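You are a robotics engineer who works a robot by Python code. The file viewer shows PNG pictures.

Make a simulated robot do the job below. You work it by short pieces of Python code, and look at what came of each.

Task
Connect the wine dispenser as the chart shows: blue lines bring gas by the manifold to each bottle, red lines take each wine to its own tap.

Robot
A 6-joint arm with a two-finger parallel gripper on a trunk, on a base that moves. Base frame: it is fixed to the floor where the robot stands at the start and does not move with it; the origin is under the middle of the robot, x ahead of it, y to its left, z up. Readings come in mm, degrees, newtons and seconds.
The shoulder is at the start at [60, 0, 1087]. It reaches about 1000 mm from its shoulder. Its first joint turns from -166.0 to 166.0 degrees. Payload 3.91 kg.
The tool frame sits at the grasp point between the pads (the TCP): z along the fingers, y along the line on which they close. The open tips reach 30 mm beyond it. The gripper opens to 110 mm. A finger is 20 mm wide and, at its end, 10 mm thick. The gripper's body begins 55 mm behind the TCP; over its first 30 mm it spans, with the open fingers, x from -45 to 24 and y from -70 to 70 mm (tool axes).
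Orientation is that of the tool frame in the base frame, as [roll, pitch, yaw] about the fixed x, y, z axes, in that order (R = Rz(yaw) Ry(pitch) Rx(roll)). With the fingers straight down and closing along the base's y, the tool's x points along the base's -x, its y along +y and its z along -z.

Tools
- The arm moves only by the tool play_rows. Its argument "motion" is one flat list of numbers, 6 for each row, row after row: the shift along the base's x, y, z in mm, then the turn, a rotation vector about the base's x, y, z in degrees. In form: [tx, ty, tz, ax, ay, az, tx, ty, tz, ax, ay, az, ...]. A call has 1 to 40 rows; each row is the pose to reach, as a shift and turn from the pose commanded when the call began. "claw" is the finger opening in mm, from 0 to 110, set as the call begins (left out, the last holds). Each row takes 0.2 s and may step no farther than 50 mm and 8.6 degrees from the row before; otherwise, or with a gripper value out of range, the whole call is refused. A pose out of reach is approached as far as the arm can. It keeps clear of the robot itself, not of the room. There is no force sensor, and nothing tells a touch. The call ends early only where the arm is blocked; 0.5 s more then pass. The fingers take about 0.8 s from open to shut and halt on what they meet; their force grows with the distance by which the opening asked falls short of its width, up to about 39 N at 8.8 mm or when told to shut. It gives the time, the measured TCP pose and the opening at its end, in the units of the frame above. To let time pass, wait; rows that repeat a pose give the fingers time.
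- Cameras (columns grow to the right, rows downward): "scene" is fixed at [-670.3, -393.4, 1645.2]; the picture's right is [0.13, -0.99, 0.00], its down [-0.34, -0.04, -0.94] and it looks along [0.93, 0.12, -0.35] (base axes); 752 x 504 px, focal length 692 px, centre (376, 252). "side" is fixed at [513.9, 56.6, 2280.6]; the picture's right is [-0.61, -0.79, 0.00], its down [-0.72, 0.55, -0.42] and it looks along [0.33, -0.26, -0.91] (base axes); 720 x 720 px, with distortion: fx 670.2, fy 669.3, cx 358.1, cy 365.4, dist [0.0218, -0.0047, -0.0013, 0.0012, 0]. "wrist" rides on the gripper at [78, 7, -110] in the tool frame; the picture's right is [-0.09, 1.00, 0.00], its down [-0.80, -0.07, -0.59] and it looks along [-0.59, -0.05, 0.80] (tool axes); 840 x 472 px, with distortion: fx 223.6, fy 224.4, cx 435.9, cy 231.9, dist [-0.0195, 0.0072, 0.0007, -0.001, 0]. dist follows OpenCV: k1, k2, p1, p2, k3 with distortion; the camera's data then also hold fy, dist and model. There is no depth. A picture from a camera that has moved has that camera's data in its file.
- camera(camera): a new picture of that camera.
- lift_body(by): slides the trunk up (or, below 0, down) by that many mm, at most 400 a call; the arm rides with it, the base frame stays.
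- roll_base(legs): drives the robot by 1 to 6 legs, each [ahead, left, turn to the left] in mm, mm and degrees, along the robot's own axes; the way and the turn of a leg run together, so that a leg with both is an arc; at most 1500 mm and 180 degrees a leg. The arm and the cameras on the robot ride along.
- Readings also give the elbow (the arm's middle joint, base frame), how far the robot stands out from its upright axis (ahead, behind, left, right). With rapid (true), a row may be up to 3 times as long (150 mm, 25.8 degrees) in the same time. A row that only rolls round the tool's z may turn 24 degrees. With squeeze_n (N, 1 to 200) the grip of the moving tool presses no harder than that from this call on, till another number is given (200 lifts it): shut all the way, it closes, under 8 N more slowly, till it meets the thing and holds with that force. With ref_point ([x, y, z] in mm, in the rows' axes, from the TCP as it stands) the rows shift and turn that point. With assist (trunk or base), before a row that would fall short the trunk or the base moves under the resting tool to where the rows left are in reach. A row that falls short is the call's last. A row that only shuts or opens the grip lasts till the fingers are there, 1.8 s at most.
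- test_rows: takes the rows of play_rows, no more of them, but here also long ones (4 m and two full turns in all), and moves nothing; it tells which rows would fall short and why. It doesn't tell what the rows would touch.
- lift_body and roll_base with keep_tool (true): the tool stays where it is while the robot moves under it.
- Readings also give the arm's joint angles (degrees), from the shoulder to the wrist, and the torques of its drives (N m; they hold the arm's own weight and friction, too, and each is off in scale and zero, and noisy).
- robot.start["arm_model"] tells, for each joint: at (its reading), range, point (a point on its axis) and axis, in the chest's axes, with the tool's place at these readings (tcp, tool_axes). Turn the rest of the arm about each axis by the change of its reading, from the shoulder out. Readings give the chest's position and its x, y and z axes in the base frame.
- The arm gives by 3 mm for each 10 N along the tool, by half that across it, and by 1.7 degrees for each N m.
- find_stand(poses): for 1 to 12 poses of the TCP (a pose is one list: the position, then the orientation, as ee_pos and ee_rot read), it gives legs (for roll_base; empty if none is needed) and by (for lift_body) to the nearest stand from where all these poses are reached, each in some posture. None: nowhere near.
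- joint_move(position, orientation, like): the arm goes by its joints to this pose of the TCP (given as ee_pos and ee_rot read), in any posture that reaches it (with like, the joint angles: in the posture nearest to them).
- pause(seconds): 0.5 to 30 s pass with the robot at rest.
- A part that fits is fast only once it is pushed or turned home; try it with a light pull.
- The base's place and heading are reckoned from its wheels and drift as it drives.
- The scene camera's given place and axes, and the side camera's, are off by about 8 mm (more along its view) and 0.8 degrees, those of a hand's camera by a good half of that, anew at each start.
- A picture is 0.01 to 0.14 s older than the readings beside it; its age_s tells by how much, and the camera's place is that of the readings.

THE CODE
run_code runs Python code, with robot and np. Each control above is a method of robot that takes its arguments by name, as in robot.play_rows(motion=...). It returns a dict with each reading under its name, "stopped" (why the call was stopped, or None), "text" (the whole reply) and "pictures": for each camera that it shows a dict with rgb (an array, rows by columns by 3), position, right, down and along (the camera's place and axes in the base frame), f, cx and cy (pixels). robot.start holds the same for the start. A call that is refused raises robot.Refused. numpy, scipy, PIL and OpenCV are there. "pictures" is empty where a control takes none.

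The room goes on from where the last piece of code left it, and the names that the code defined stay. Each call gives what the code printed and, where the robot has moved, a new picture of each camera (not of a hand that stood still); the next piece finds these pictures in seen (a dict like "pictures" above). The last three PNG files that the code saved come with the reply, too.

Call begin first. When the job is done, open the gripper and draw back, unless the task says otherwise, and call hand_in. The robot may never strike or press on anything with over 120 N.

Request:
begin()

```text
The code runs in /workdir/runs/start0.
clock: 0.0
ee_pos: [310.5, 371.8, 1202.0]
ee_rot: [-179.9, -0.1, -180.0]
finger_gap: 110.0
joint angles: [-64.3, 19.2, 0.0, 79.2, 0.0, 81.6, 64.3]
joint torques: [-0.44, -21.16, -0.09, -8.52, -0.81, -0.09, -0.05]
elbow: [101.1, 83.9, 1510.1]
trunk travel left (down, up): [-502.0, 38.0]
robot x, y, heading: [3.5, 1.8, -0.2]
stands out: [359.0, 280.0, 447.0, 280.0]
chest position: [0.3, 1.1, 1086.1]
chest axes: [[1.0, 0.0, -0.0001], [0.0, 1.0, -0.0011], [0.0001, 0.0011, 1.0]]
at 0 s; pictures: scene, wrist, side
```

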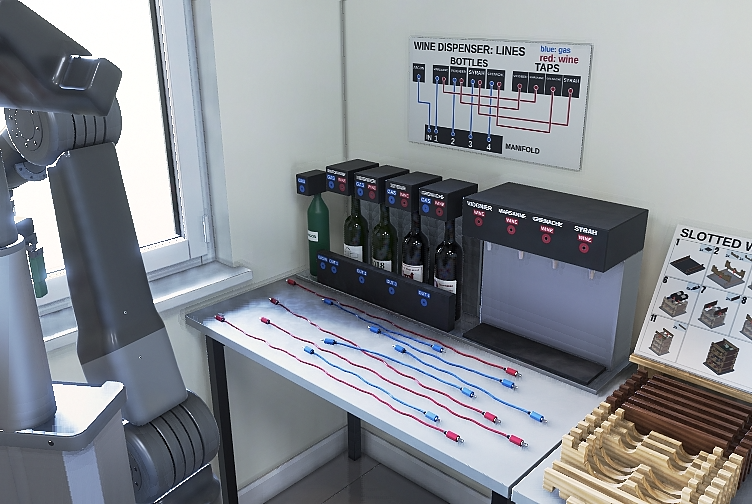

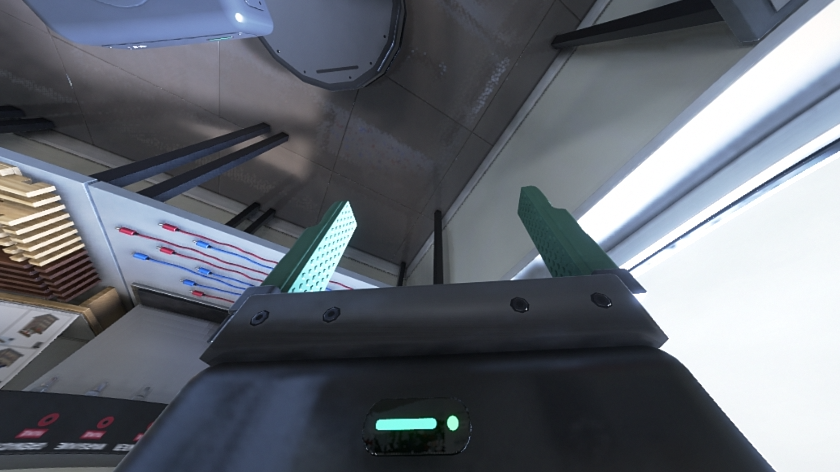

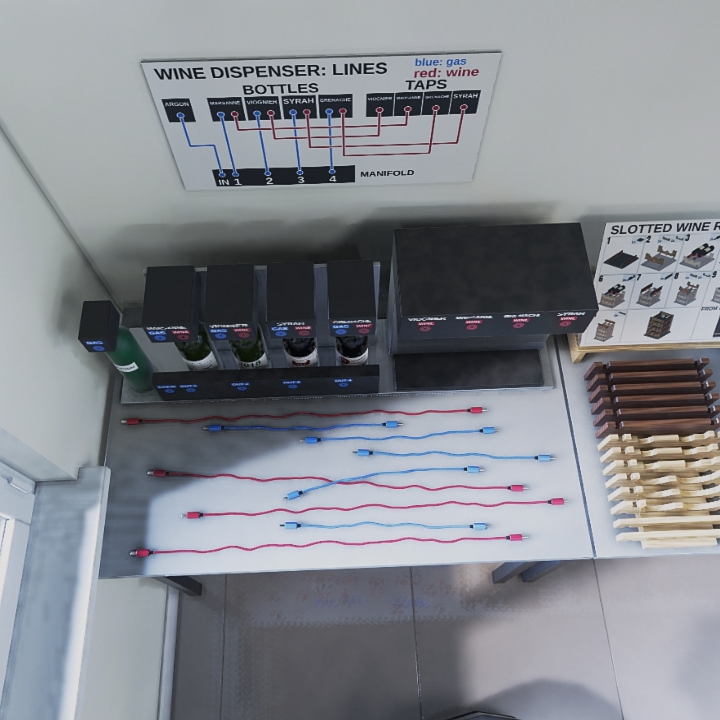

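```python
import pprint, os, cv2
from PIL import Image
s=robot.start
for k,v in s.items():
    if k not in('pictures','text'): print(k, v)
for k,p in s['pictures'].items():
    print(k,{a:b for a,b in p.items() if a!='rgb'})
def crop(img,box,sc,name):
    im=Image.fromarray(img).crop(box); im=im.resize((int(im.width*sc),int(im.height*sc)),Image.BICUBIC); im.save(name)
crop(s['pictures']['side']['rgb'],(130,40,520,210),3.5,'a.png')
crop(s['pictures']['side']['rgb'],(70,240,620,590),2.5,'b.png')
crop(s['pictures']['scene']['rgb'],(280,140,660,400),3.5,'c.png')
print(os.listdir('.'))
```

```text
stopped None
clock 0.0
ee_pos [310.5, 371.8, 1202.0]
ee_rot [-179.9, -0.1, -180.0]
finger_gap 110.0
joint angles [-64.3, 19.2, 0.0, 79.2, 0.0, 81.6, 64.3]
joint torques [-0.44, -21.16, -0.09, -8.52, -0.81, -0.09, -0.05]
elbow [101.1, 83.9, 1510.1]
trunk travel left (down, up) [-502.0, 38.0]
robot x, y, heading [3.5, 1.8, -0.2]
stands out [359.0, 280.0, 447.0, 280.0]
chest position [0.3, 1.1, 1086.1]
chest axes [[1.0, 0.0, -0.0001], [0.0, 1.0, -0.0011], [0.0001, 0.0011, 1.0]]
arm_model {'at': [-64.26, 19.22, 0.0, 79.19, -0.01, 81.59, 64.26], 'range': [[-164.0, 164.0], [-84.0, 118.0], [0.0, 0.0], [2.0, 152.0], [-164.0, 164.0], [-115.0, 115.0], [-172.0, 172.0]], 'point': [[59.9, -1.0, -179.9], [59.9, -1.2, 0.1], [78.3, 36.9, 122.0], [100.8, 83.3, 422.7], [147.1, 179.4, 356.5], [310.9, 369.4, 321.0], [310.9, 369.4, 251.0]], 'axis': [[0.0001, 0.0011, -1.0], [-0.9008, 0.4342, 0.0004], [0.0, 0.0, 0.0], [-0.9008, 0.4342, 0.0004], [0.4296, 0.8913, -0.1452], [-0.9008, 0.4342, 0.0003], [0.0002, 0.0011, -1.0]], 'slides': [False, False, False, False, False, False, False], 'tcp': [310.9, 369.6, 116.0], 'tool_axes': [[-1.0, -0.0001, -0.0002], [-0.0001, 1.0, 0.0011], [0.0002, 0.0011, -1.0]]}
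scene {'position': array([-670.3, -393.4, 1645.2]), 'right': array([ 0.1289, -0.9917,  0.    ]), 'down': array([-0.3437, -0.0447, -0.938 ]), 'along': array([ 0.9302,  0.1209, -0.3466]), 'f': 692.4, 'cx': 376.0, 'cy': 252.0, 'age_s': 0.023}
wrist {'position': array([ 232.2,  378.5, 1311.6]), 'right': array([ 8.760e-02,  9.961e-01, -4.000e-04]), 'down': array([ 0.8019, -0.0703,  0.5932]), 'along': array([ 0.5909, -0.0523, -0.8051]), 'f': 223.6, 'cx': 435.9, 'cy': 231.9, 'fy': 224.4, 'dist': array([-0.0195,  0.0072,  0.0007, -0.001 ,  0.    ]), 'model': 'radial', 'age_s': 0.041}
side {'position': array([ 513.9,   56.6, 2280.6]), 'right': array([-0.6094, -0.7929,  0.    ]), 'down': array([-0.7189,  0.5526, -0.4217]), 'along': array([ 0.3344, -0.257 , -0.9067]), 'f': 670.2, 'cx': 358.1, 'cy': 365.4, 'fy': 669.3, 'dist': array([ 0.0218, -0.0047, -0.0013,  0.0012,  0.    ]), 'model': 'radial', 'age_s': 0.023}
['now.json', '.link', '.new', 'a.png', '.mark', 'c.png', '.shown', 'printed.txt', 'pics', 'b.png']
at 0 s; pictures: a.png, b.png, c.png
```

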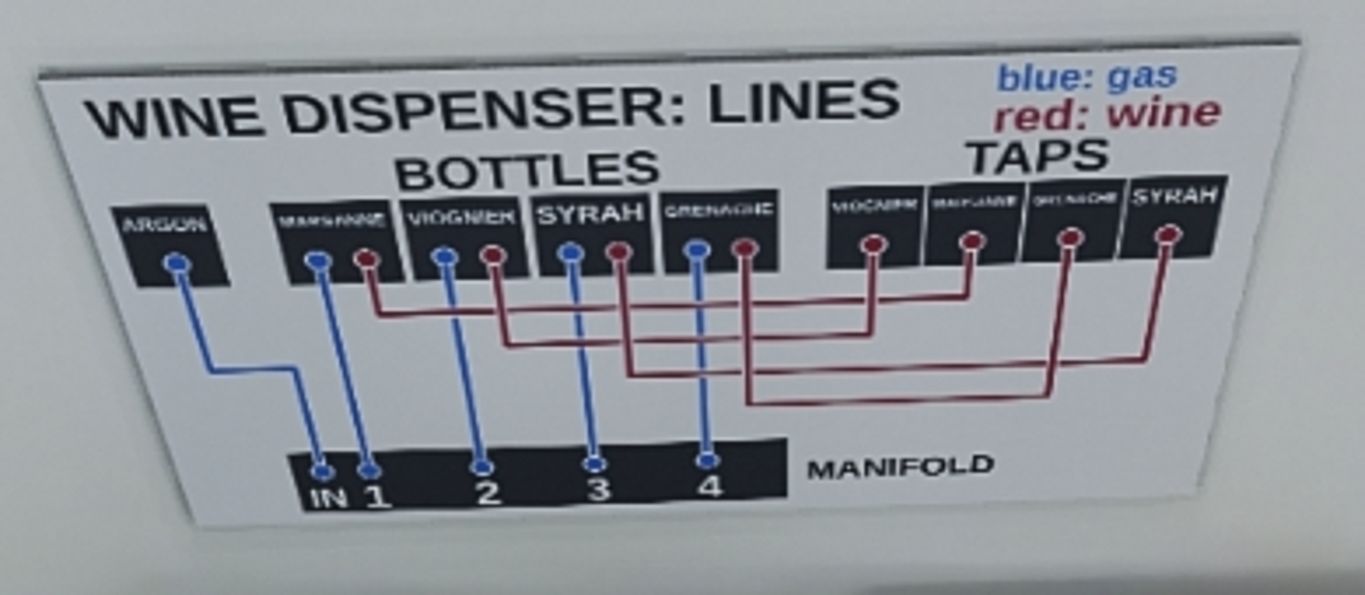

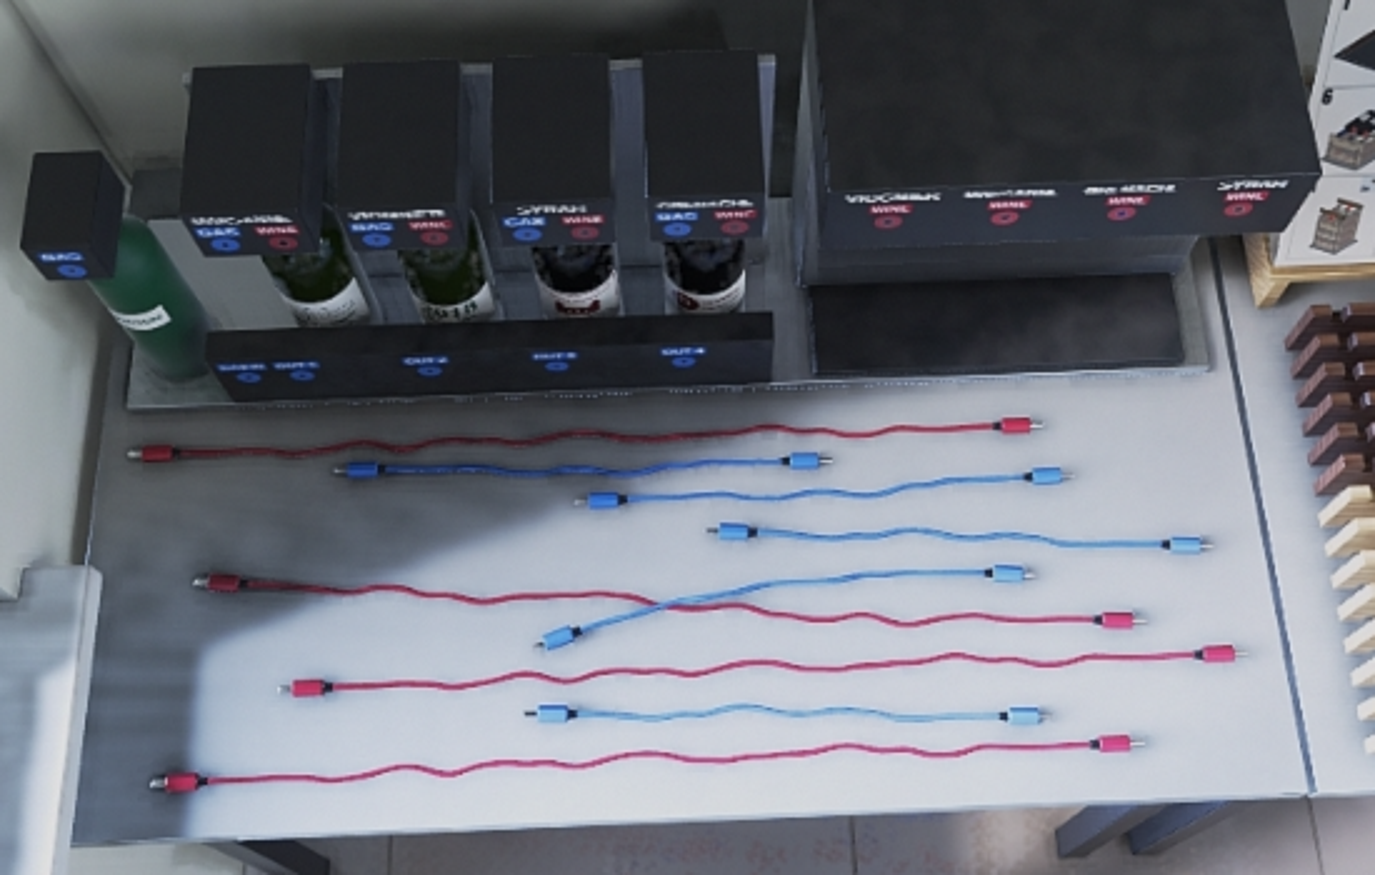

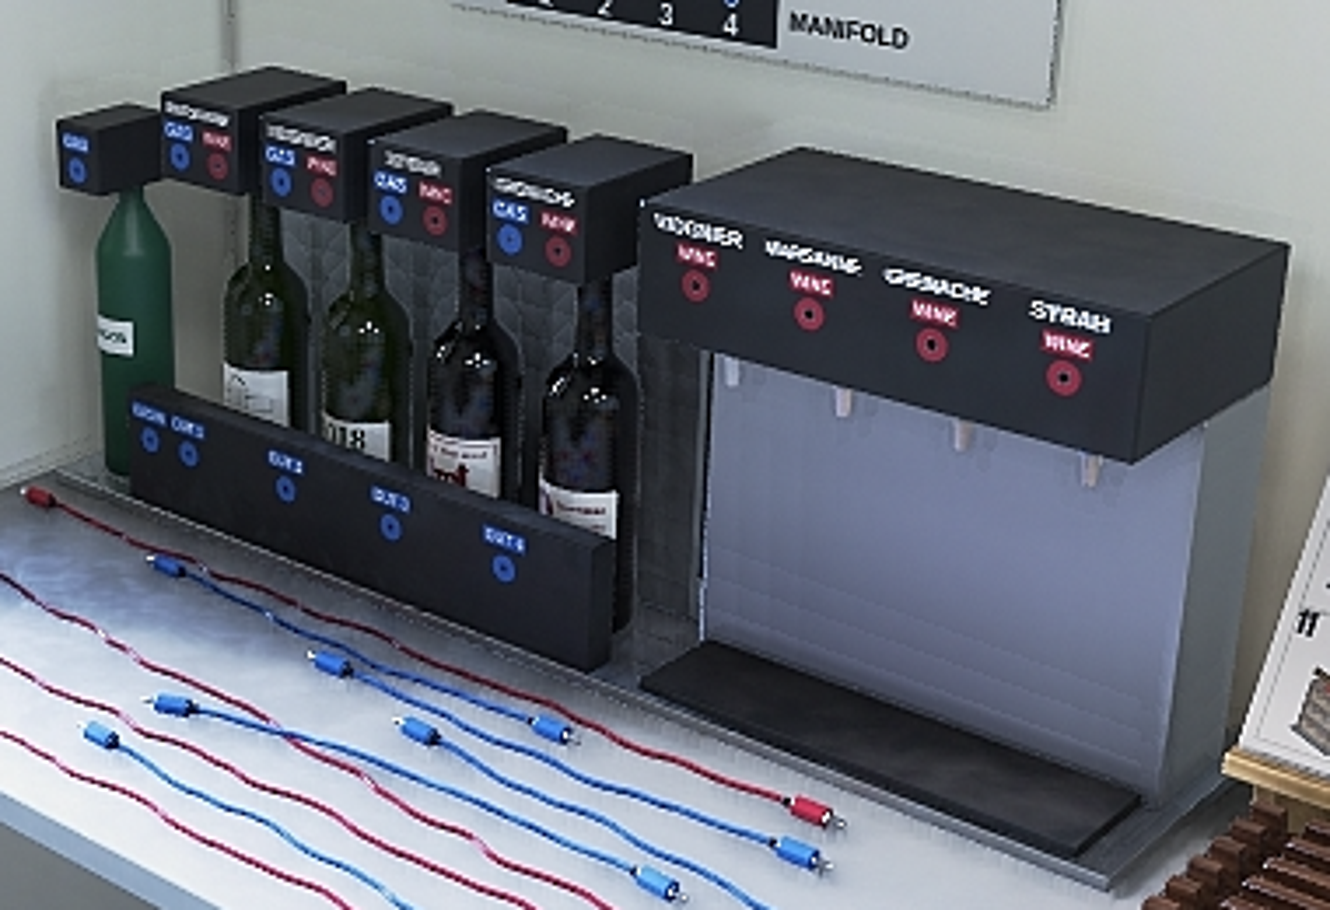

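```python
from scipy.spatial.transform import Rotation as Rot
np.set_printoptions(precision=1,suppress=True,linewidth=150)
def K(p): return np.array([[p['f'],0,p['cx']],[0,p.get('fy',p['f']),p['cy']],[0,0,1.]])
def D(p): return np.array(p.get('dist',np.zeros(5)),float)
def Rc(p): return np.array([p['right'],p['down'],p['along']],float).T
def ray(p,uv):
    n=cv2.undistortPointsIter(np.array([[uv]],float),K(p),D(p),None,None,(3,50,1e-9))[0,0]
    d=Rc(p)@np.array([n[0],n[1],1]); return np.array(p['position'],float),d/np.linalg.norm(d)
def proj(p,X):
    X=np.atleast_2d(X).astype(float); c=(X-p['position'])@Rc(p)
    uv,_=cv2.projectPoints(c,np.zeros(3),np.zeros(3),K(p),D(p)); return uv[:,0,:].squeeze()
def tri(rays):
    A=np.zeros((3,3));b=np.zeros(3)
    for o,d in rays:
        M=np.eye(3)-np.outer(d,d);A+=M;b+=M@o
    X=np.linalg.solve(A,b); return X,[round(float(np.linalg.norm(np.cross(X-o,d))),1) for o,d in rays]
def onz(p,uv,z):
    o,d=ray(p,uv); return o+d*(z-o[2])/d[2]
P0=s['pictures']
sd=lambda x,y:(70+x/2.5-.5,240+y/2.5-.5)
sc=lambda x,y:(280+x/3.5-.5,140+y/3.5-.5)
pairs={'argon':((71,271),(77,170)),'g1':((224,244),(179,156)),'w1':((284,242),(217,165)),'g2':((376,240),(281,182)),'w2':((434,238),(321,192)),'g3':((527,235),(390,210)),'w3':((586,233),(434,220)),'g4':((677,230),(509,239)),'w4':((735,227),(558,251)),
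't1':((888,221),(696,286)),'t2':((1004,217),(809,314)),'t3':((1121,213),(931,345)),'t4':((1238,209),(1063,378)),
'in':((249,377),(150,440)),'o1':((302,375),(188,452)),'o2':((429,371),(285,488)),'o3':((557,366),(391,527)),'o4':((683,362),(504,568)),
'redA_L':((156,454),(39,497)),'redA_R':((1015,425),(811,811)),'b1L':((362,470),(168,567)),'b1R':((804,460),(550,729)),'b2L':((603,500),(332,663)),'b2R':((1046,475),(797,851)),'b3L':((734,531),(420,731)),'b4L':((558,637),(174,705)),'b4R':((1007,573),(657,883)),'b5L':((552,713),(101,735))}
T0={}
for k,(a,b) in pairs.items():
    X,e=tri([ray(P0['side'],sd(*a)),ray(P0['scene'],sc(*b))]);T0[k]=X;print(k,X,e)
```

```text
argon [1290.    95.1 1105.6] [9.2, 9.2]
g1 [1216.7   -9.3 1140.2] [8.4, 8.4]
w1 [1189.6  -46.1 1141. ] [7.9, 7.9]
g2 [1149.3 -103.6 1139.6] [8.5, 8.5]
w2 [1123.3 -139.4 1139.9] [8.1, 8.1]
g3 [1082.3 -197.7 1139. ] [8.0, 8.0]
w3 [1055.3 -234.  1140.3] [7.5, 7.5]
g4 [1015.2 -291.8 1139.4] [8.0, 8.0]
w4 [ 989.9 -328.6 1139.4] [7.7, 7.7]
t1 [ 922.1 -425.7 1138.4] [7.6, 7.6]
t2 [ 870.  -499.  1138.5] [7.5, 7.5]
t3 [ 817.4 -572.9 1138.2] [7.3, 7.3]
t4 [ 764.7 -646.8 1138.1] [7.2, 7.2]
in [1245.6   28.4  878.6] [8.9, 8.9]
o1 [1217.   -10.5  880.5] [8.9, 8.9]
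o2 [1150.8 -104.2  879.2] [8.9, 8.9]
o3 [1084.3 -199.4  877.9] [8.7, 8.7]
o4 [1017.6 -293.3  877.5] [8.9, 8.9]
redA_L [1266.1  135.6  811.1] [9.4, 9.4]
redA_R [ 799.9 -518.1  808.1] [8.0, 8.0]
b1L [1136.6   -7.3  809.1] [8.9, 8.9]
b1R [ 893.3 -337.8  809.1] [7.3, 7.3]
b2L [ 975.8 -166.9  810.3] [8.3, 8.3]
b2R [ 744.9 -506.7  809.1] [7.5, 7.5]
b3L [ 878.9 -244.3  808.8] [7.8, 7.8]
b4L [896.9 -60.  808.6] [7.9, 7.9]
b4R [ 697.1 -415.9  807.2] [7.3, 7.3]
b5L [845.2 -16.9 808.6] [7.6, 7.6]
at 0 s; pictures: none, as the robot has not moved
```

```python
ks=['argon','g1','w1','g2','w2','g3','w3','g4','w4','t1','t2','t3','t4']
A=np.array([T0[k][:2] for k in ks]);c=A.mean(0);_,_,vt=np.linalg.svd(A-c);v=vt[0]*np.sign(vt[0][1]);u=np.array([v[1],-v[0]])
TH0=np.degrees(np.arctan2(u[1],u[0]));print(TH0)
def W0(X): return np.array([X[:2]@u,X[:2]@v,X[2]])
for k in T0: print(k,W0(T0[k]))
ps=P0['side']
# z bias: use 809 for plugs, 800 for table
for n,uv in {'tableFL':(99,578),'tableFR':(594,557),'tableBR':(555,335),'tableL':(112,400),'plateFL':(121,403),'plateFR':(553,388)}.items(): print(n,W0(onz(ps,uv,800)))
pl={'rA':((156,454),(1015,425)),'b1':((362,470),(804,460)),'b2':((603,500),(1046,475)),'b3':((734,531),(1185,544)),'rB':((223,582),(1116,620)),'b4':((558,637),(1007,573)),'rC':((308,688),(1218,653)),'b5':((552,713),(1024,715)),'rD':((180,782),(1113,743))}
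for k,(a,b) in pl.items():
    a=W0(onz(ps,sd(*a),809));b=W0(onz(ps,sd(*b),809));print(k,a,b,np.linalg.norm(a-b))
X,e=tri([ray(ps,(109,468)),ray(P0['scene'],(251,268))]);print('sill',W0(X),e)
crop(P0['scene']['rgb'],(0,150,376,504),3,'a.png')
crop(P0['side']['rgb'],(0,360,360,720),3,'b.png')
```

```text
-35.27266914677307
argon [ 998.3  822.6 1105.6]
g1 [ 998.7  695.  1140.2]
w1 [ 997.8  649.4 1141. ]
g2 [ 998.1  579.  1139.6]
w2 [ 997.6  534.8 1139.9]
g3 [ 997.8  463.6 1139. ]
w3 [ 996.6  418.4 1140.3]
g4 [ 997.3  348.  1139.4]
w4 [ 997.9  303.3 1139.4]
t1 [ 998.7  184.9 1138.4]
t2 [ 998.5   95.  1138.5]
t3 [ 998.1    4.3 1138.2]
t4 [ 997.8  -86.5 1138.1]
in [1000.5  742.5  878.6]
o1 [999.7 694.2 880.5]
o2 [999.7 579.5 879.2]
o3 [1000.4  463.3  877.9]
o4 [1000.2  348.2  877.5]
redA_L [955.4 841.8 811.1]
redA_R [952.2  38.9 808.1]
b1L [932.2 650.4 809.1]
b1R [924.4 240.1 809.1]
b2L [893.1 427.2 810.3]
b2R [900.8  16.5 809.1]
b3L [858.6 308.  808.8]
b4L [766.9 468.9 808.6]
b4R [809.3  63.  807.2]
b5L [699.8 474.3 808.6]
tableFL [599.8 883.8 800. ]
tableFR [ 601.7 -170.8  800. ]
tableBR [1138.7 -175.8  800. ]
tableL [1007.2  903.5  800. ]
plateFL [998.7 881.4 800. ]
plateFR [ 996.7 -147.8  800. ]
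rA [948.4 847.9 809. ] [945.6  45.1 809. ] 802.8543666916925
b1 [924.9 655.7 809. ] [918.6 245.  809. ] 410.71226732081544
b2 [886.8 432.5 809. ] [895.   22.1 809. ] 410.4393794592578
b3 [852.3 313.1 809. ] [824.1 -95.7 809. ] 409.765967489546
rB [822.8 775.2 809. ] [756.5 -23.4 809. ] 801.344502910535
b4 [760.4 473.7 809. ] [803.2  68.6 809. ] 407.34347787308707
rC [723.9 692.6 809. ] [ 723.6 -108.9  809. ] 801.5280892599733
b5 [693.5 478.8 809. ] [675.8  68.2 809. ] 410.98957783231987
rD [647.7 796.6 809. ] [649.   -5.6 809. ] 802.2099165470377
sill [817.7 851.8 894.3] [7.8, 7.8]
at 0 s; pictures: a.png, b.png
```

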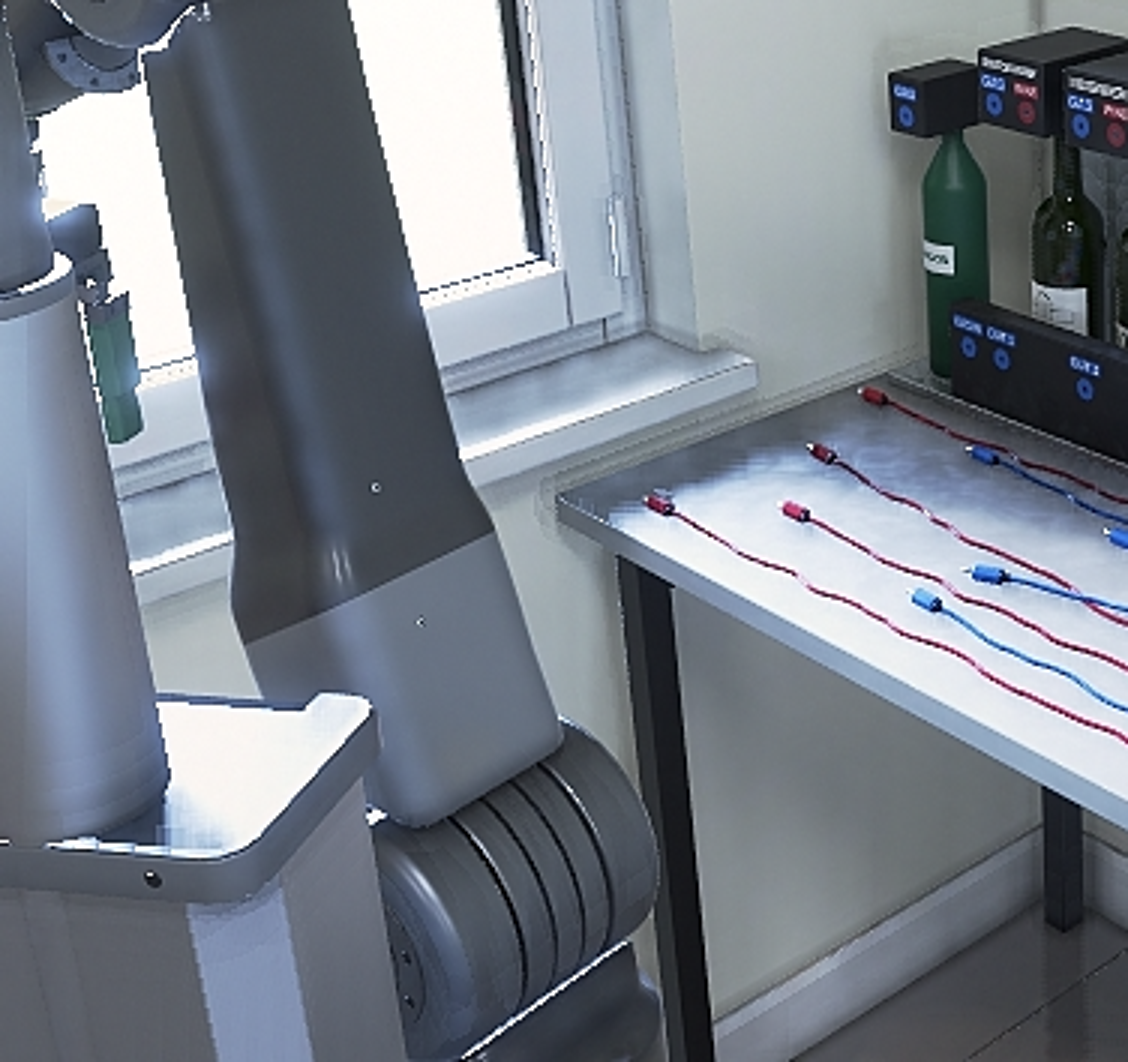

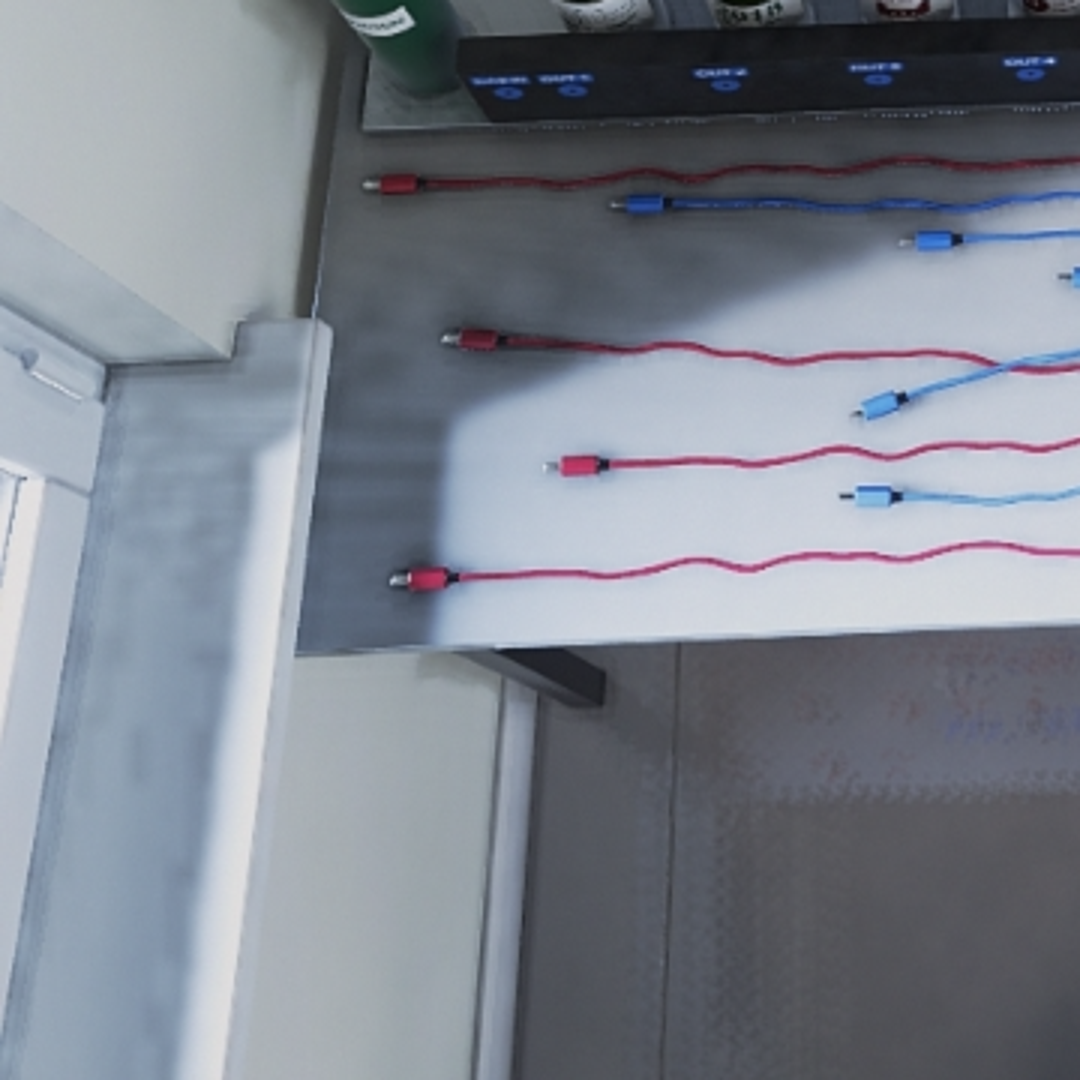

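```python
last=s
def Rof(r): return Rot.from_euler('xyz',r['ee_rot'],degrees=True).as_matrix()
def rd(r):
    global last
    last=r; return r
def rows_to(p0,R0,p1,R1,step=30,astep=6,ease=True):
    dp=np.array(p1,float)-p0; rv=Rot.from_matrix(R1@R0.T).as_rotvec(degrees=True)
    n=max(1,int(np.ceil(max(np.linalg.norm(dp)/step,np.linalg.norm(rv)/astep))))
    return [np.r_[dp*(i/n),rv*(i/n)] for i in range(1,n+1)]
r0=rows_to(np.array(s['ee_pos']),Rof(s),[400,0,1220],Rot.from_euler('xyz',[180,0,180],degrees=True).as_matrix())
r=rd(robot.play_rows(motion=np.ravel(r0).tolist()))
print(r['text']); print(r.keys()); print(r['pictures'].keys())
```

```text
clock: 3.1
ee_pos: [399.7, -4.2, 1220.2]
ee_rot: [180.0, 0.0, 180.0]
finger_gap: 110.0
joint angles: [-10.4, 4.3, 0.0, 92.6, 0.1, 83.1, 10.3]
joint torques: [-1.22, -10.83, -0.01, -9.02, -0.94, -0.19, -0.05]
elbow: [42.4, -3.2, 1518.2]
joints allow a turn about the tool's z of: [160.0, -180.0]
trunk travel left (down, up): [-502.0, 38.0]
robot x, y, heading: [3.5, 1.8, -0.2]
stands out: [445.0, 280.0, 280.0, 280.0]
chest position: [-0.9, -0.0, 1086.7]
chest axes: [[1.0, 0.0, -0.0002], [0.0, 1.0, 0.0], [0.0002, 0.0, 1.0]]
dict_keys(['stopped', 'text', 'clock', 'ee_pos', 'ee_rot', 'finger_gap', 'joint angles', 'joint torques', 'elbow', "joints allow a turn about the tool's z of", 'trunk travel left (down, up)', 'robot x, y, heading', 'stands out', 'chest position', 'chest axes', 'pictures'])
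dict_keys([])
at 3 s; pictures: scene, wrist, side
```

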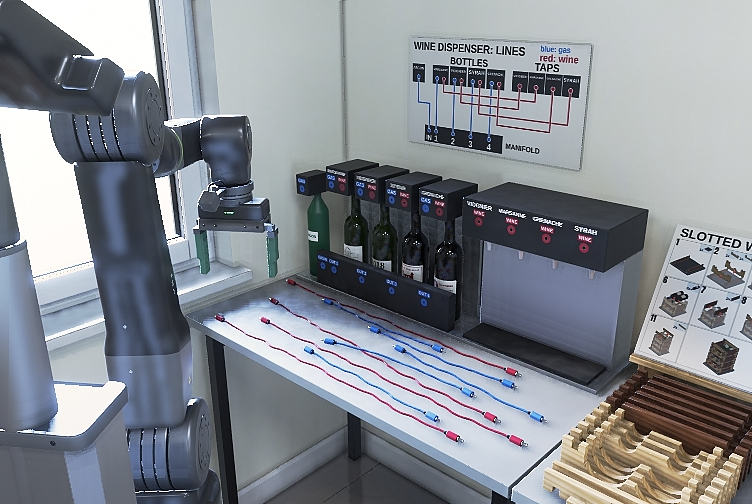

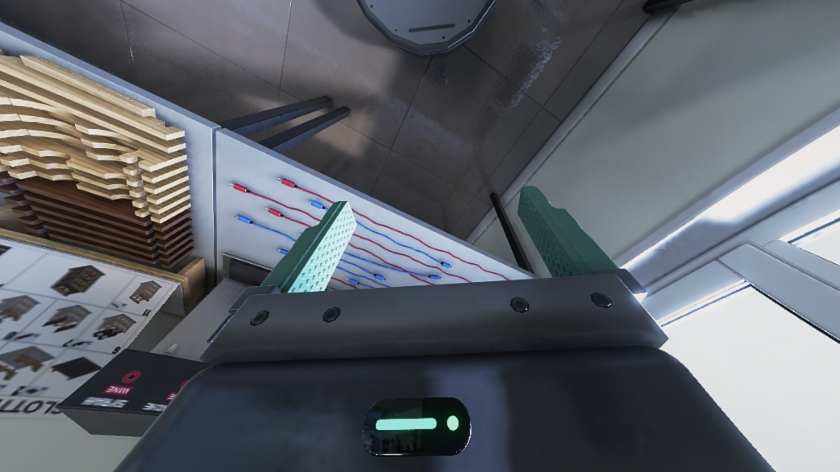

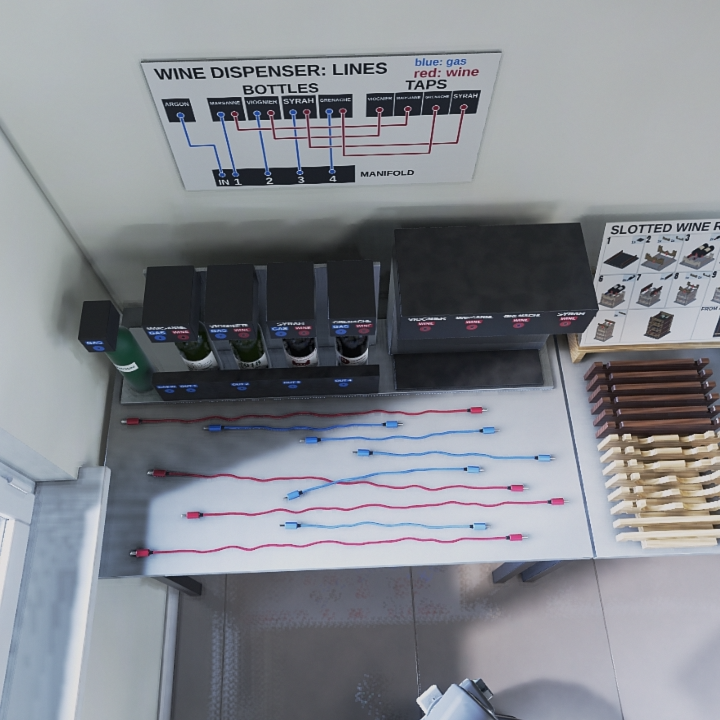

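```python
from scipy.optimize import least_squares
am=s['arm_model'];JI=[0,1,3,4,5,6]
def fk(q):
    R=np.eye(3);t=np.zeros(3);pts=[]
    for i in range(7):
        ax=np.array(am['axis'][i]);p=np.array(am['point'][i]);pts.append(R@p+t)
        if np.linalg.norm(ax)==0: continue
        Ri=Rot.from_rotvec(ax/np.linalg.norm(ax)*np.radians(q[i]-am['at'][i])).as_matrix()
        t=t+R@(p-Ri@p);R=R@Ri
    return R@np.array(am['tcp'])+t,R@np.array(am['tool_axes']).T,pts
lo=np.array([am['range'][i][0] for i in JI]);hi=np.array([am['range'][i][1] for i in JI])
def ik(p,R,q0):
    def full(x):
        q=np.zeros(7);q[JI]=x;return q
    def f(x):
        a,b,_=fk(full(x));return np.r_[a-p,Rot.from_matrix(b@R.T).as_rotvec()*300]
    o=least_squares(f,np.clip(np.array(q0)[JI],lo+.01,hi-.01),bounds=(lo,hi));return full(o.x),np.linalg.norm(o.fun)
def Rtool(psi,phi):
    a=np.array([np.cos(np.radians(psi)),np.sin(np.radians(psi)),0]);e=np.array([0,0,1.]);c,s_=np.cos(np.radians(phi)),np.sin(np.radians(phi))
    z=c*a-s_*e;x=-s_*a-c*e;return np.array([x,np.cross(z,x),z]).T
print(fk(r['joint angles'])[0]+r['chest position'])
for phi in (60,):
  for ch in ([290,380,1087],):
    for n,pp,psi in [('argon',[985,822,1105],0),('t4',[985,-87,1139],0),('w3',[985,418,1140],0),('in',[985,742,878],0),('o4',[985,348,878],0),('rAL',[950,848,809],90),('rAR',[946,45,809],-90),('rDL',[648,797,809],90),('rDR',[648,-5,809],-90),('b5L',[693,478,809],90),('b5R',[676,68,809],-90),('rCR',[724,-109,809],-90),('b3L',[852,313,809],90),('mid',[680,380,809],0),('mid',[680,380,809],180)]:
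        R=Rtool(psi,phi);q,e=ik(np.array(pp)-22*R[:,2]-ch,R,[0,20,0,80,0,70,0]);print(phi,n,q,round(e,1))
```

```text
[ 398.8   -4.7 1221.4]
60 argon [-45.4  55.9   0.   41.3 -23.6  62.9  52.5] 0.0
60 t4 [ 36.7  56.5   0.   27.2  18.2  72.3 -38.5] 0.0
60 w3 [-11.4  32.    0.   74.5  -8.2  44.2  15.8] 0.0
60 in [-39.5  64.6   0.   66.1 -38.2  31.   69.5] 0.0
60 o4 [ -3.6  54.5   0.   86.6 -11.7   9.2  14.7] 0.0
60 rAL [-35.2  76.5   0.   38.9  31.7  50.8 -72.2] 0.0
60 rAR [ 16.1  71.4   0.   65.6 -44.6  43.3 107.2] 0.0
60 rDL [ -49.    56.     0.    92.1   67.1   20.8 -102.7] 0.0
60 rDR [  47.2   57.6    0.   112.8 -122.6   23.8  163.7] 0.0
60 b5L [  -2.9   54.     0.   105.9   61.1   34.7 -142.8] 0.0
60 b5R [  35.5   57.1    0.   116.9 -115.9   27.   169.1] 0.0
60 rCR [ 43.9  63.3   0.   91.3 -80.9  21.4 122.2] 0.0
60 b3L [  14.    62.     0.    76.1   35.9   55.6 -128.3] 0.0
60 mid [-17.3  60.5   0.  132.3  12.8 -42.3   5.5] 0.0
60 mid [  -9.8   58.2    0.    97.4    3.9   54.2 -172. ] 13.1
at 3 s; pictures: none, as the robot has not moved
```

```python
r=rd(robot.roll_base(legs=[[0,0,TH0+0.2]]));print(r['text'])
x,y,h=r['robot x, y, heading'];cur=W0(np.array([x,y,0]));print(cur)
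r=rd(robot.roll_base(legs=[[280-cur[0],365-cur[1],0]]));print(r['text'])
x,y,h=r['robot x, y, heading'];print(W0(np.array([x,y,0])))
```

```text
clock: 5.1
ee_pos: [324.9, -233.5, 1221.7]
ee_rot: [-179.9, 0.0, 144.7]
finger_gap: 110.0
joint angles: [-10.5, 4.3, 0.0, 92.6, 0.0, 83.0, 10.5]
joint torques: [-1.14, -12.24, -0.02, -8.62, -0.85, -0.15, -0.01]
elbow: [31.3, -27.8, 1519.6]
trunk travel left (down, up): [-502.0, 38.0]
robot x, y, heading: [-1.6, -0.2, -35.1]
stands out: [445.0, 280.0, 280.0, 280.0]
chest position: [-0.9, -0.1, 1086.7]
chest axes: [[0.8163, -0.5777, -0.0002], [0.5777, 0.8163, 0.0], [0.0002, -0.0001, 1.0]]
[-1.2 -1.1  0. ]
clock: 8.0
ee_pos: [774.6, -92.2, 1221.1]
ee_rot: [-179.9, 0.0, 144.4]
finger_gap: 110.0
joint angles: [-10.6, 4.3, 0.0, 92.7, -0.1, 83.0, 10.6]
joint torques: [-0.44, -11.93, -0.18, -8.23, -0.76, -0.17, -0.15]
elbow: [483.9, 115.5, 1520.0]
trunk travel left (down, up): [-502.0, 38.0]
robot x, y, heading: [450.3, 140.9, -35.8]
stands out: [445.0, 280.0, 280.0, 280.0]
chest position: [450.3, 141.6, 1086.5]
chest axes: [[0.8135, -0.5816, 0.0], [0.5816, 0.8135, 0.0002], [-0.0001, -0.0002, 1.0]]
[286.3 375.1   0. ]
at 8 s; pictures: scene, wrist, side
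```

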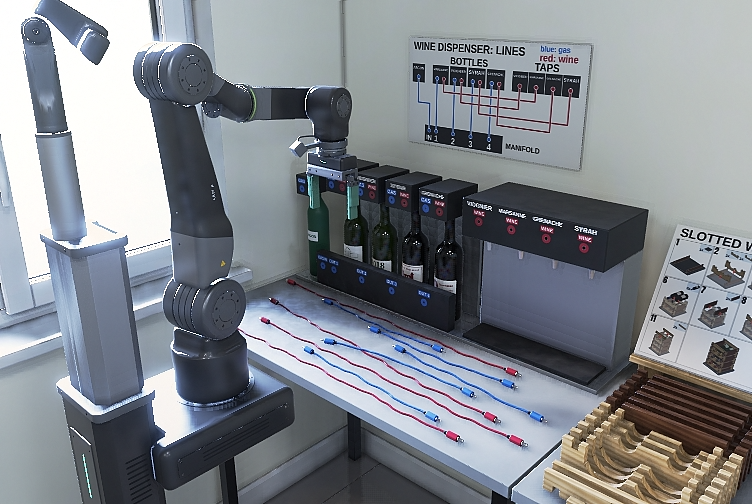

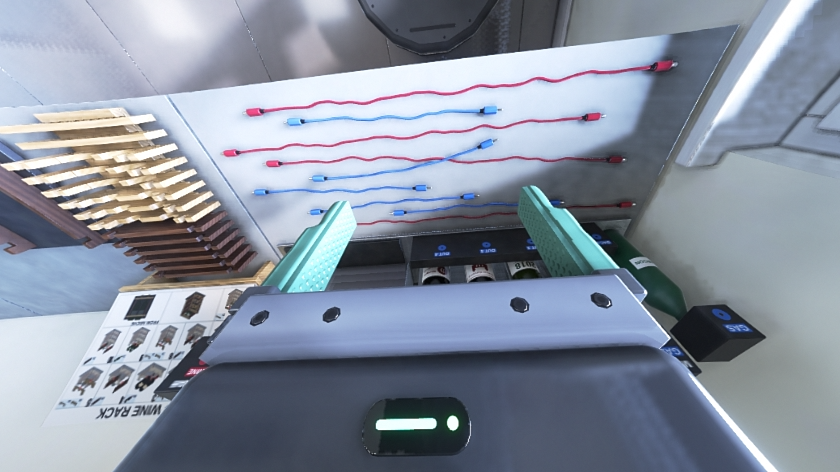

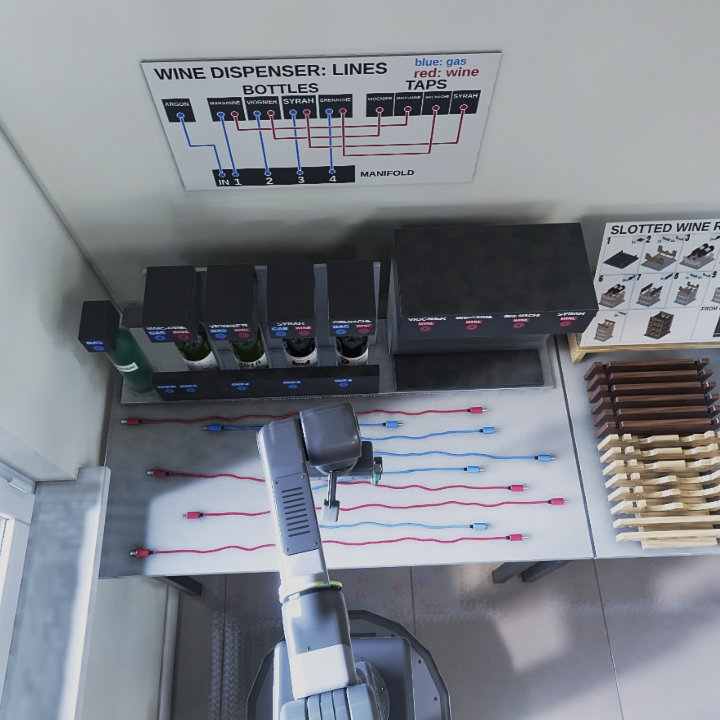

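```python
import time,pickle
RW=Rot.from_euler('z',TH0,degrees=True).as_matrix()   # work->base
def pose(r=None):
    r=r or last
    return RW.T@np.array(r['ee_pos']),RW.T@Rof(r)
def toW(p):
    q=dict(p)
    for k in('position','right','down','along'): q[k]=RW.T@np.array(p[k],float)
    return q
def play(rows,claw=None,**kw):
    rows=np.array(rows,float); rb=np.c_[rows[:,:3]@RW.T,rows[:,3:]@RW.T]
    if claw is not None: kw['claw']=claw
    r=rd(robot.play_rows(motion=np.round(rb,4).ravel().tolist(),**kw))
    if r['stopped']: print('STOPPED',r['stopped'],r['text'])
    return r
def test(rows):
    rows=np.array(rows,float); rb=np.c_[rows[:,:3]@RW.T,rows[:,3:]@RW.T]
    return robot.test_rows(motion=np.round(rb,4).ravel().tolist())['text']
def go(p,R=None,step=30,astep=6,claw=None,**kw):
    p0,R0=pose(); R=R0 if R is None else R
    rows=rows_to(p0,R0,p,R,step,astep)
    if len(rows)>40:
        k=40; pm=p0+rows[k-1][:3];Rm=Rot.from_rotvec(rows[k-1][3:],degrees=True).as_matrix()@R0
        r=play(rows[:k],claw,**kw)
        if r['stopped']: raise RuntimeError('stopped')
        return go(p,R,step,astep)
    r=play(rows,claw,**kw)
    if r['stopped']: raise RuntimeError('stopped')
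    return r
def st():
    p,R=pose();print('p',p,'z',np.round(R[:,2]*100),'gap',last['finger_gap'],'q',last['joint angles'],'t',last['clock'])
SH=[]
def shot(cam='wrist'):
    r=robot.camera(camera=cam);p=toW(r['pictures'][cam])
    if 'ee_pos' in r: rd(r)
    p['tp'],p['tR']=pose();p['q']=last['joint angles'];p['gap']=last['finger_gap']
    if cam=='wrist': SH.append(p)
    return p
go([850,450,1230],Rtool(0,55),claw=60);st()
r=robot.camera(camera='wrist');print(r.keys(),r['text'])
p=shot();print({a:b for a,b in p.items() if a!='rgb'})
Image.fromarray(p['rgb']).rotate(180).resize((1680,944),Image.BICUBIC).save('a.png')
```

```text
p [ 849.2  449.2 1229.5] z [ 57.  -0. -82.] gap 59.8 q [-20.2, 12.9, 0.0, 91.4, -16.4, 43.5, 28.6] t 10.6
dict_keys(['stopped', 'text', 'taken', 'pictures']) taken
{'position': array([ 723.9,  456.2, 1275. ]), 'right': array([0.1, 1. , 0.1]), 'down': array([ 0.3, -0.1,  0.9]), 'along': array([ 0.9, -0.1, -0.3]), 'f': 223.6, 'cx': 435.9, 'cy': 231.9, 'fy': 224.4, 'dist': array([-0.,  0.,  0., -0.,  0.]), 'model': 'radial', 'age_s': 0.035, 'tp': array([ 849.2,  449.2, 1229.5]), 'tR': array([[-0.8,  0. ,  0.6],
       [ 0. ,  1. , -0. ],
       [-0.6, -0. , -0.8]]), 'q': [-20.2, 12.9, 0.0, 91.4, -16.4, 43.5, 28.6], 'gap': 59.8}
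at 11 s; pictures: scene, wrist, side, a.png
```

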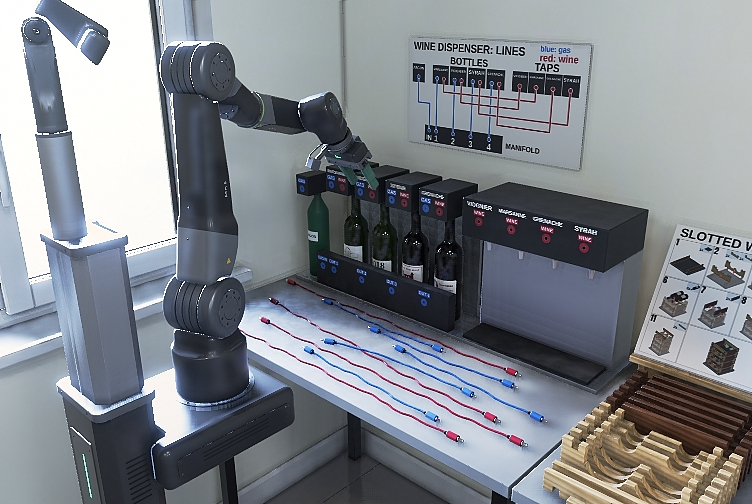

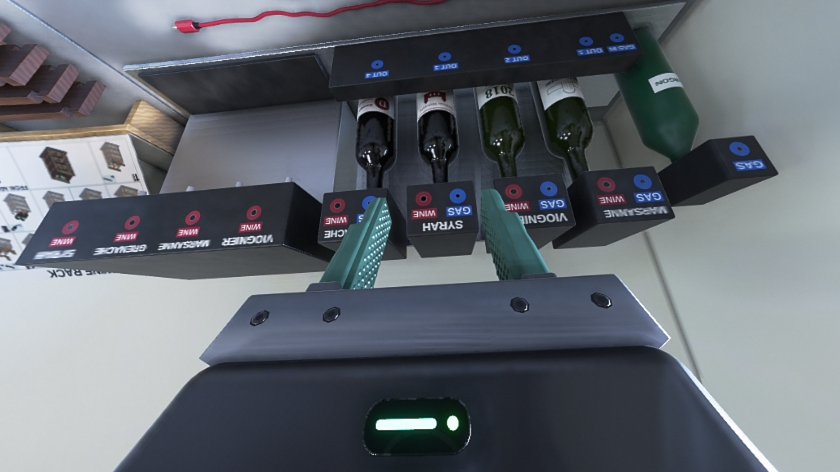

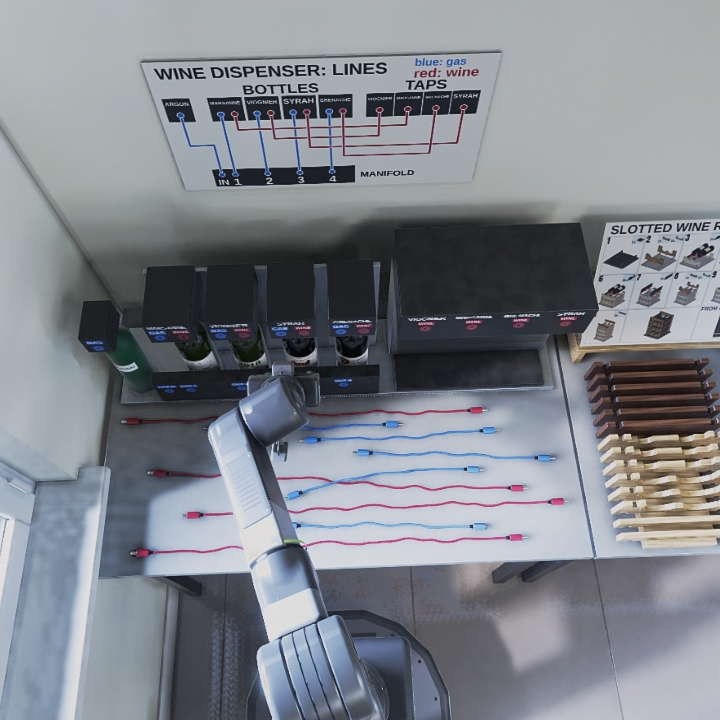

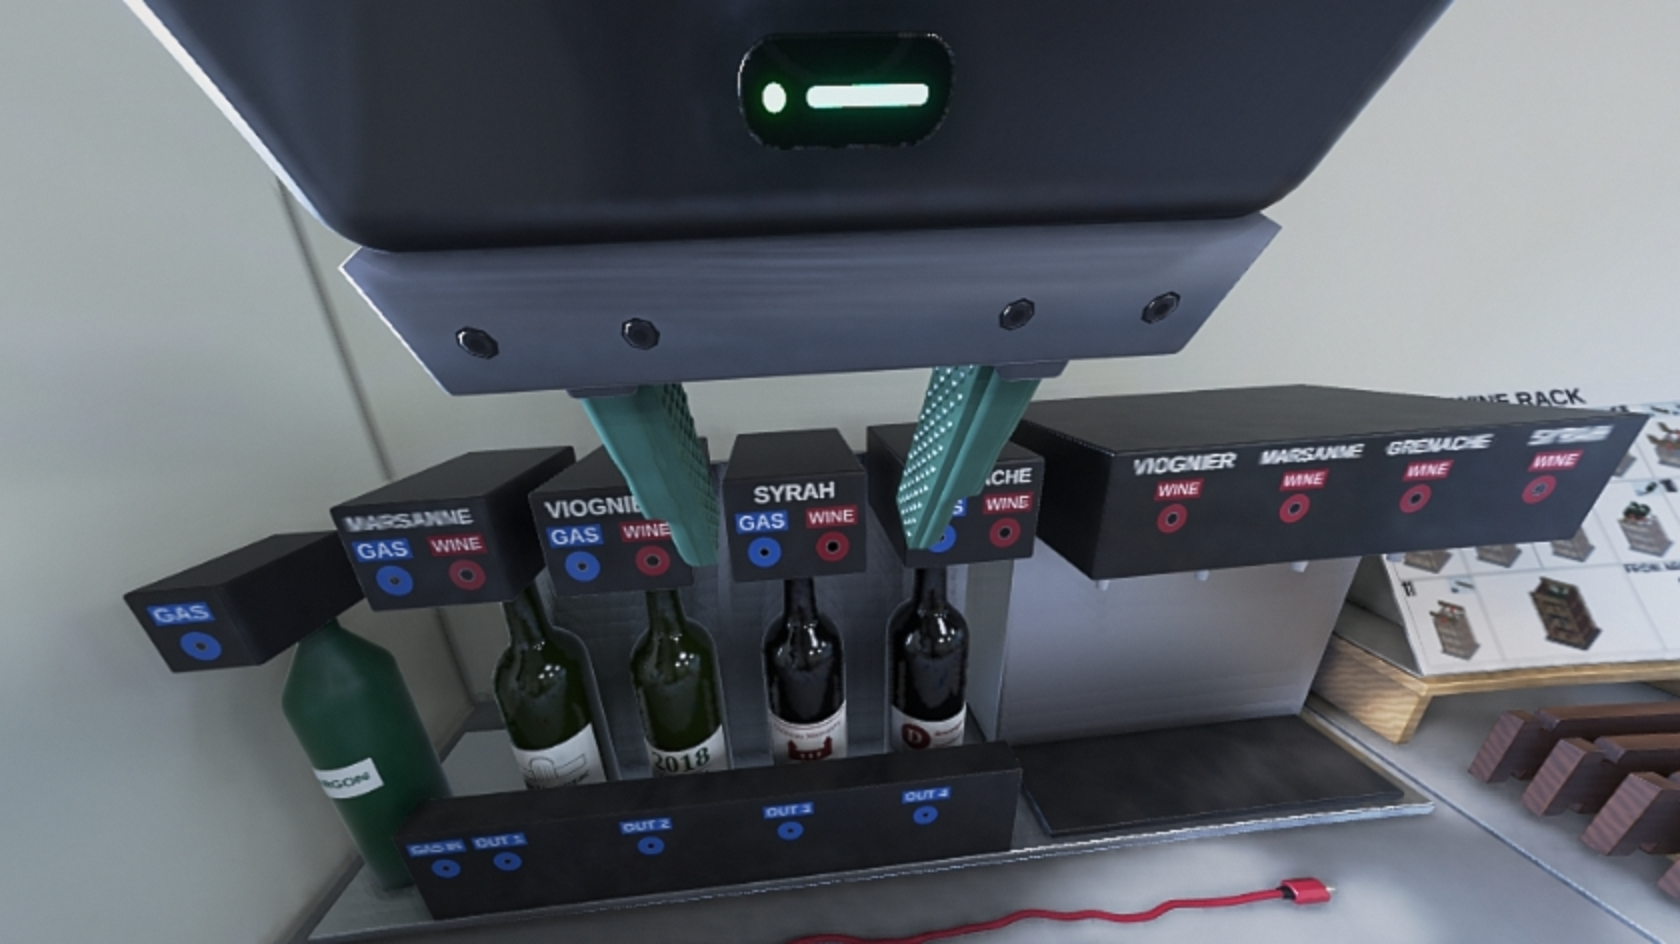

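```python
def Rroll(psi,phi,rho):
    # roll about the plug axis; rho>0 leans the wrist to the right of the plug axis
    a=np.array([np.cos(np.radians(psi)),np.sin(np.radians(psi)),0])
    return Rot.from_rotvec(a*rho,degrees=True).as_matrix()@Rtool(psi,phi)
cal=[([930,440,1170],(0,62,0)),([920,560,1170],(0,62,0)),([915,670,1160],(0,62,15)),([900,700,1170],(25,55,15)),([900,560,1180],(30,45,0)),([900,440,1200],(-30,70,0)),([920,330,1170],(0,55,-25)),([920,180,1170],(0,62,0)),([920,50,1170],(0,62,0)),([910,-50,1170],(-10,60,0)),([900,150,1150],(25,50,20))]
for pp,a in cal:
    go(pp,Rroll(*a),claw=110);robot.pause(seconds=0.5);rd(robot.pause(seconds=0.5));shot();st()
ims=[cv2.resize(p['rgb'][:300][::-1,::-1],None,fx=.8,fy=.8) for p in SH[:12]]
Image.fromarray(np.vstack([np.hstack(ims[i:i+2]) for i in range(0,12,2)])).save('a.png')
```

```text
p [ 931.3  441.2 1171.4] z [ 47.   0. -88.] gap 110.0 q [-15.2, 27.4, 0.0, 78.7, -9.3, 47.0, 19.7] t 13.7
p [ 921.5  560.2 1170.1] z [ 47.  -0. -88.] gap 110.0 q [-28.2, 30.1, 0.0, 76.5, -16.6, 49.4, 36.1] t 16.1
p [ 913.8  670.  1160.3] z [ 47.  23. -85.] gap 110.0 q [-34.8, 33.0, 0.0, 72.9, -6.7, 43.2, 42.0] t 18.8
p [ 899.8  698.4 1169.3] z [ 43.  44. -79.] gap 110.0 q [-33.9, 31.3, 0.0, 72.8, 11.4, 39.0, 6.7] t 21.3
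p [ 901.   560.7 1179.9] z [ 61.  35. -71.] gap 110.0 q [-23.2, 22.5, 0.0, 86.5, 11.2, 27.0, -15.1] t 24.4
p [ 897.7  440.1 1199.9] z [ 30. -17. -94.] gap 110.0 q [-18.8, 26.6, 0.0, 74.5, -16.4, 65.7, 53.4] t 28.1
p [ 919.7  327.9 1169.3] z [ 57. -35. -74.] gap 110.0 q [-9.0, 25.5, 0.0, 93.3, -47.3, 36.3, 33.6] t 31.1
p [ 921.1  180.2 1168.5] z [ 47.   1. -88.] gap 110.0 q [14.8, 30.0, 0.0, 71.9, 9.5, 51.2, -19.4] t 34.1
p [ 921.9   50.9 1171.9] z [ 47.   0. -88.] gap 110.0 q [27.5, 37.6, 0.0, 58.4, 14.7, 59.8, -32.4] t 37.6
p [ 907.3  -49.6 1169.9] z [ 49.  -9. -87.] gap 110.0 q [35.2, 42.5, 0.0, 51.3, 14.3, 59.4, -29.6] t 40.0
p [ 901.6  150.2 1149.7] z [ 47.  50. -72.] gap 110.0 q [30.6, 37.8, 0.0, 62.5, 44.7, 74.1, -59.1] t 42.9
at 43 s; pictures: scene, wrist, side, a.png
```

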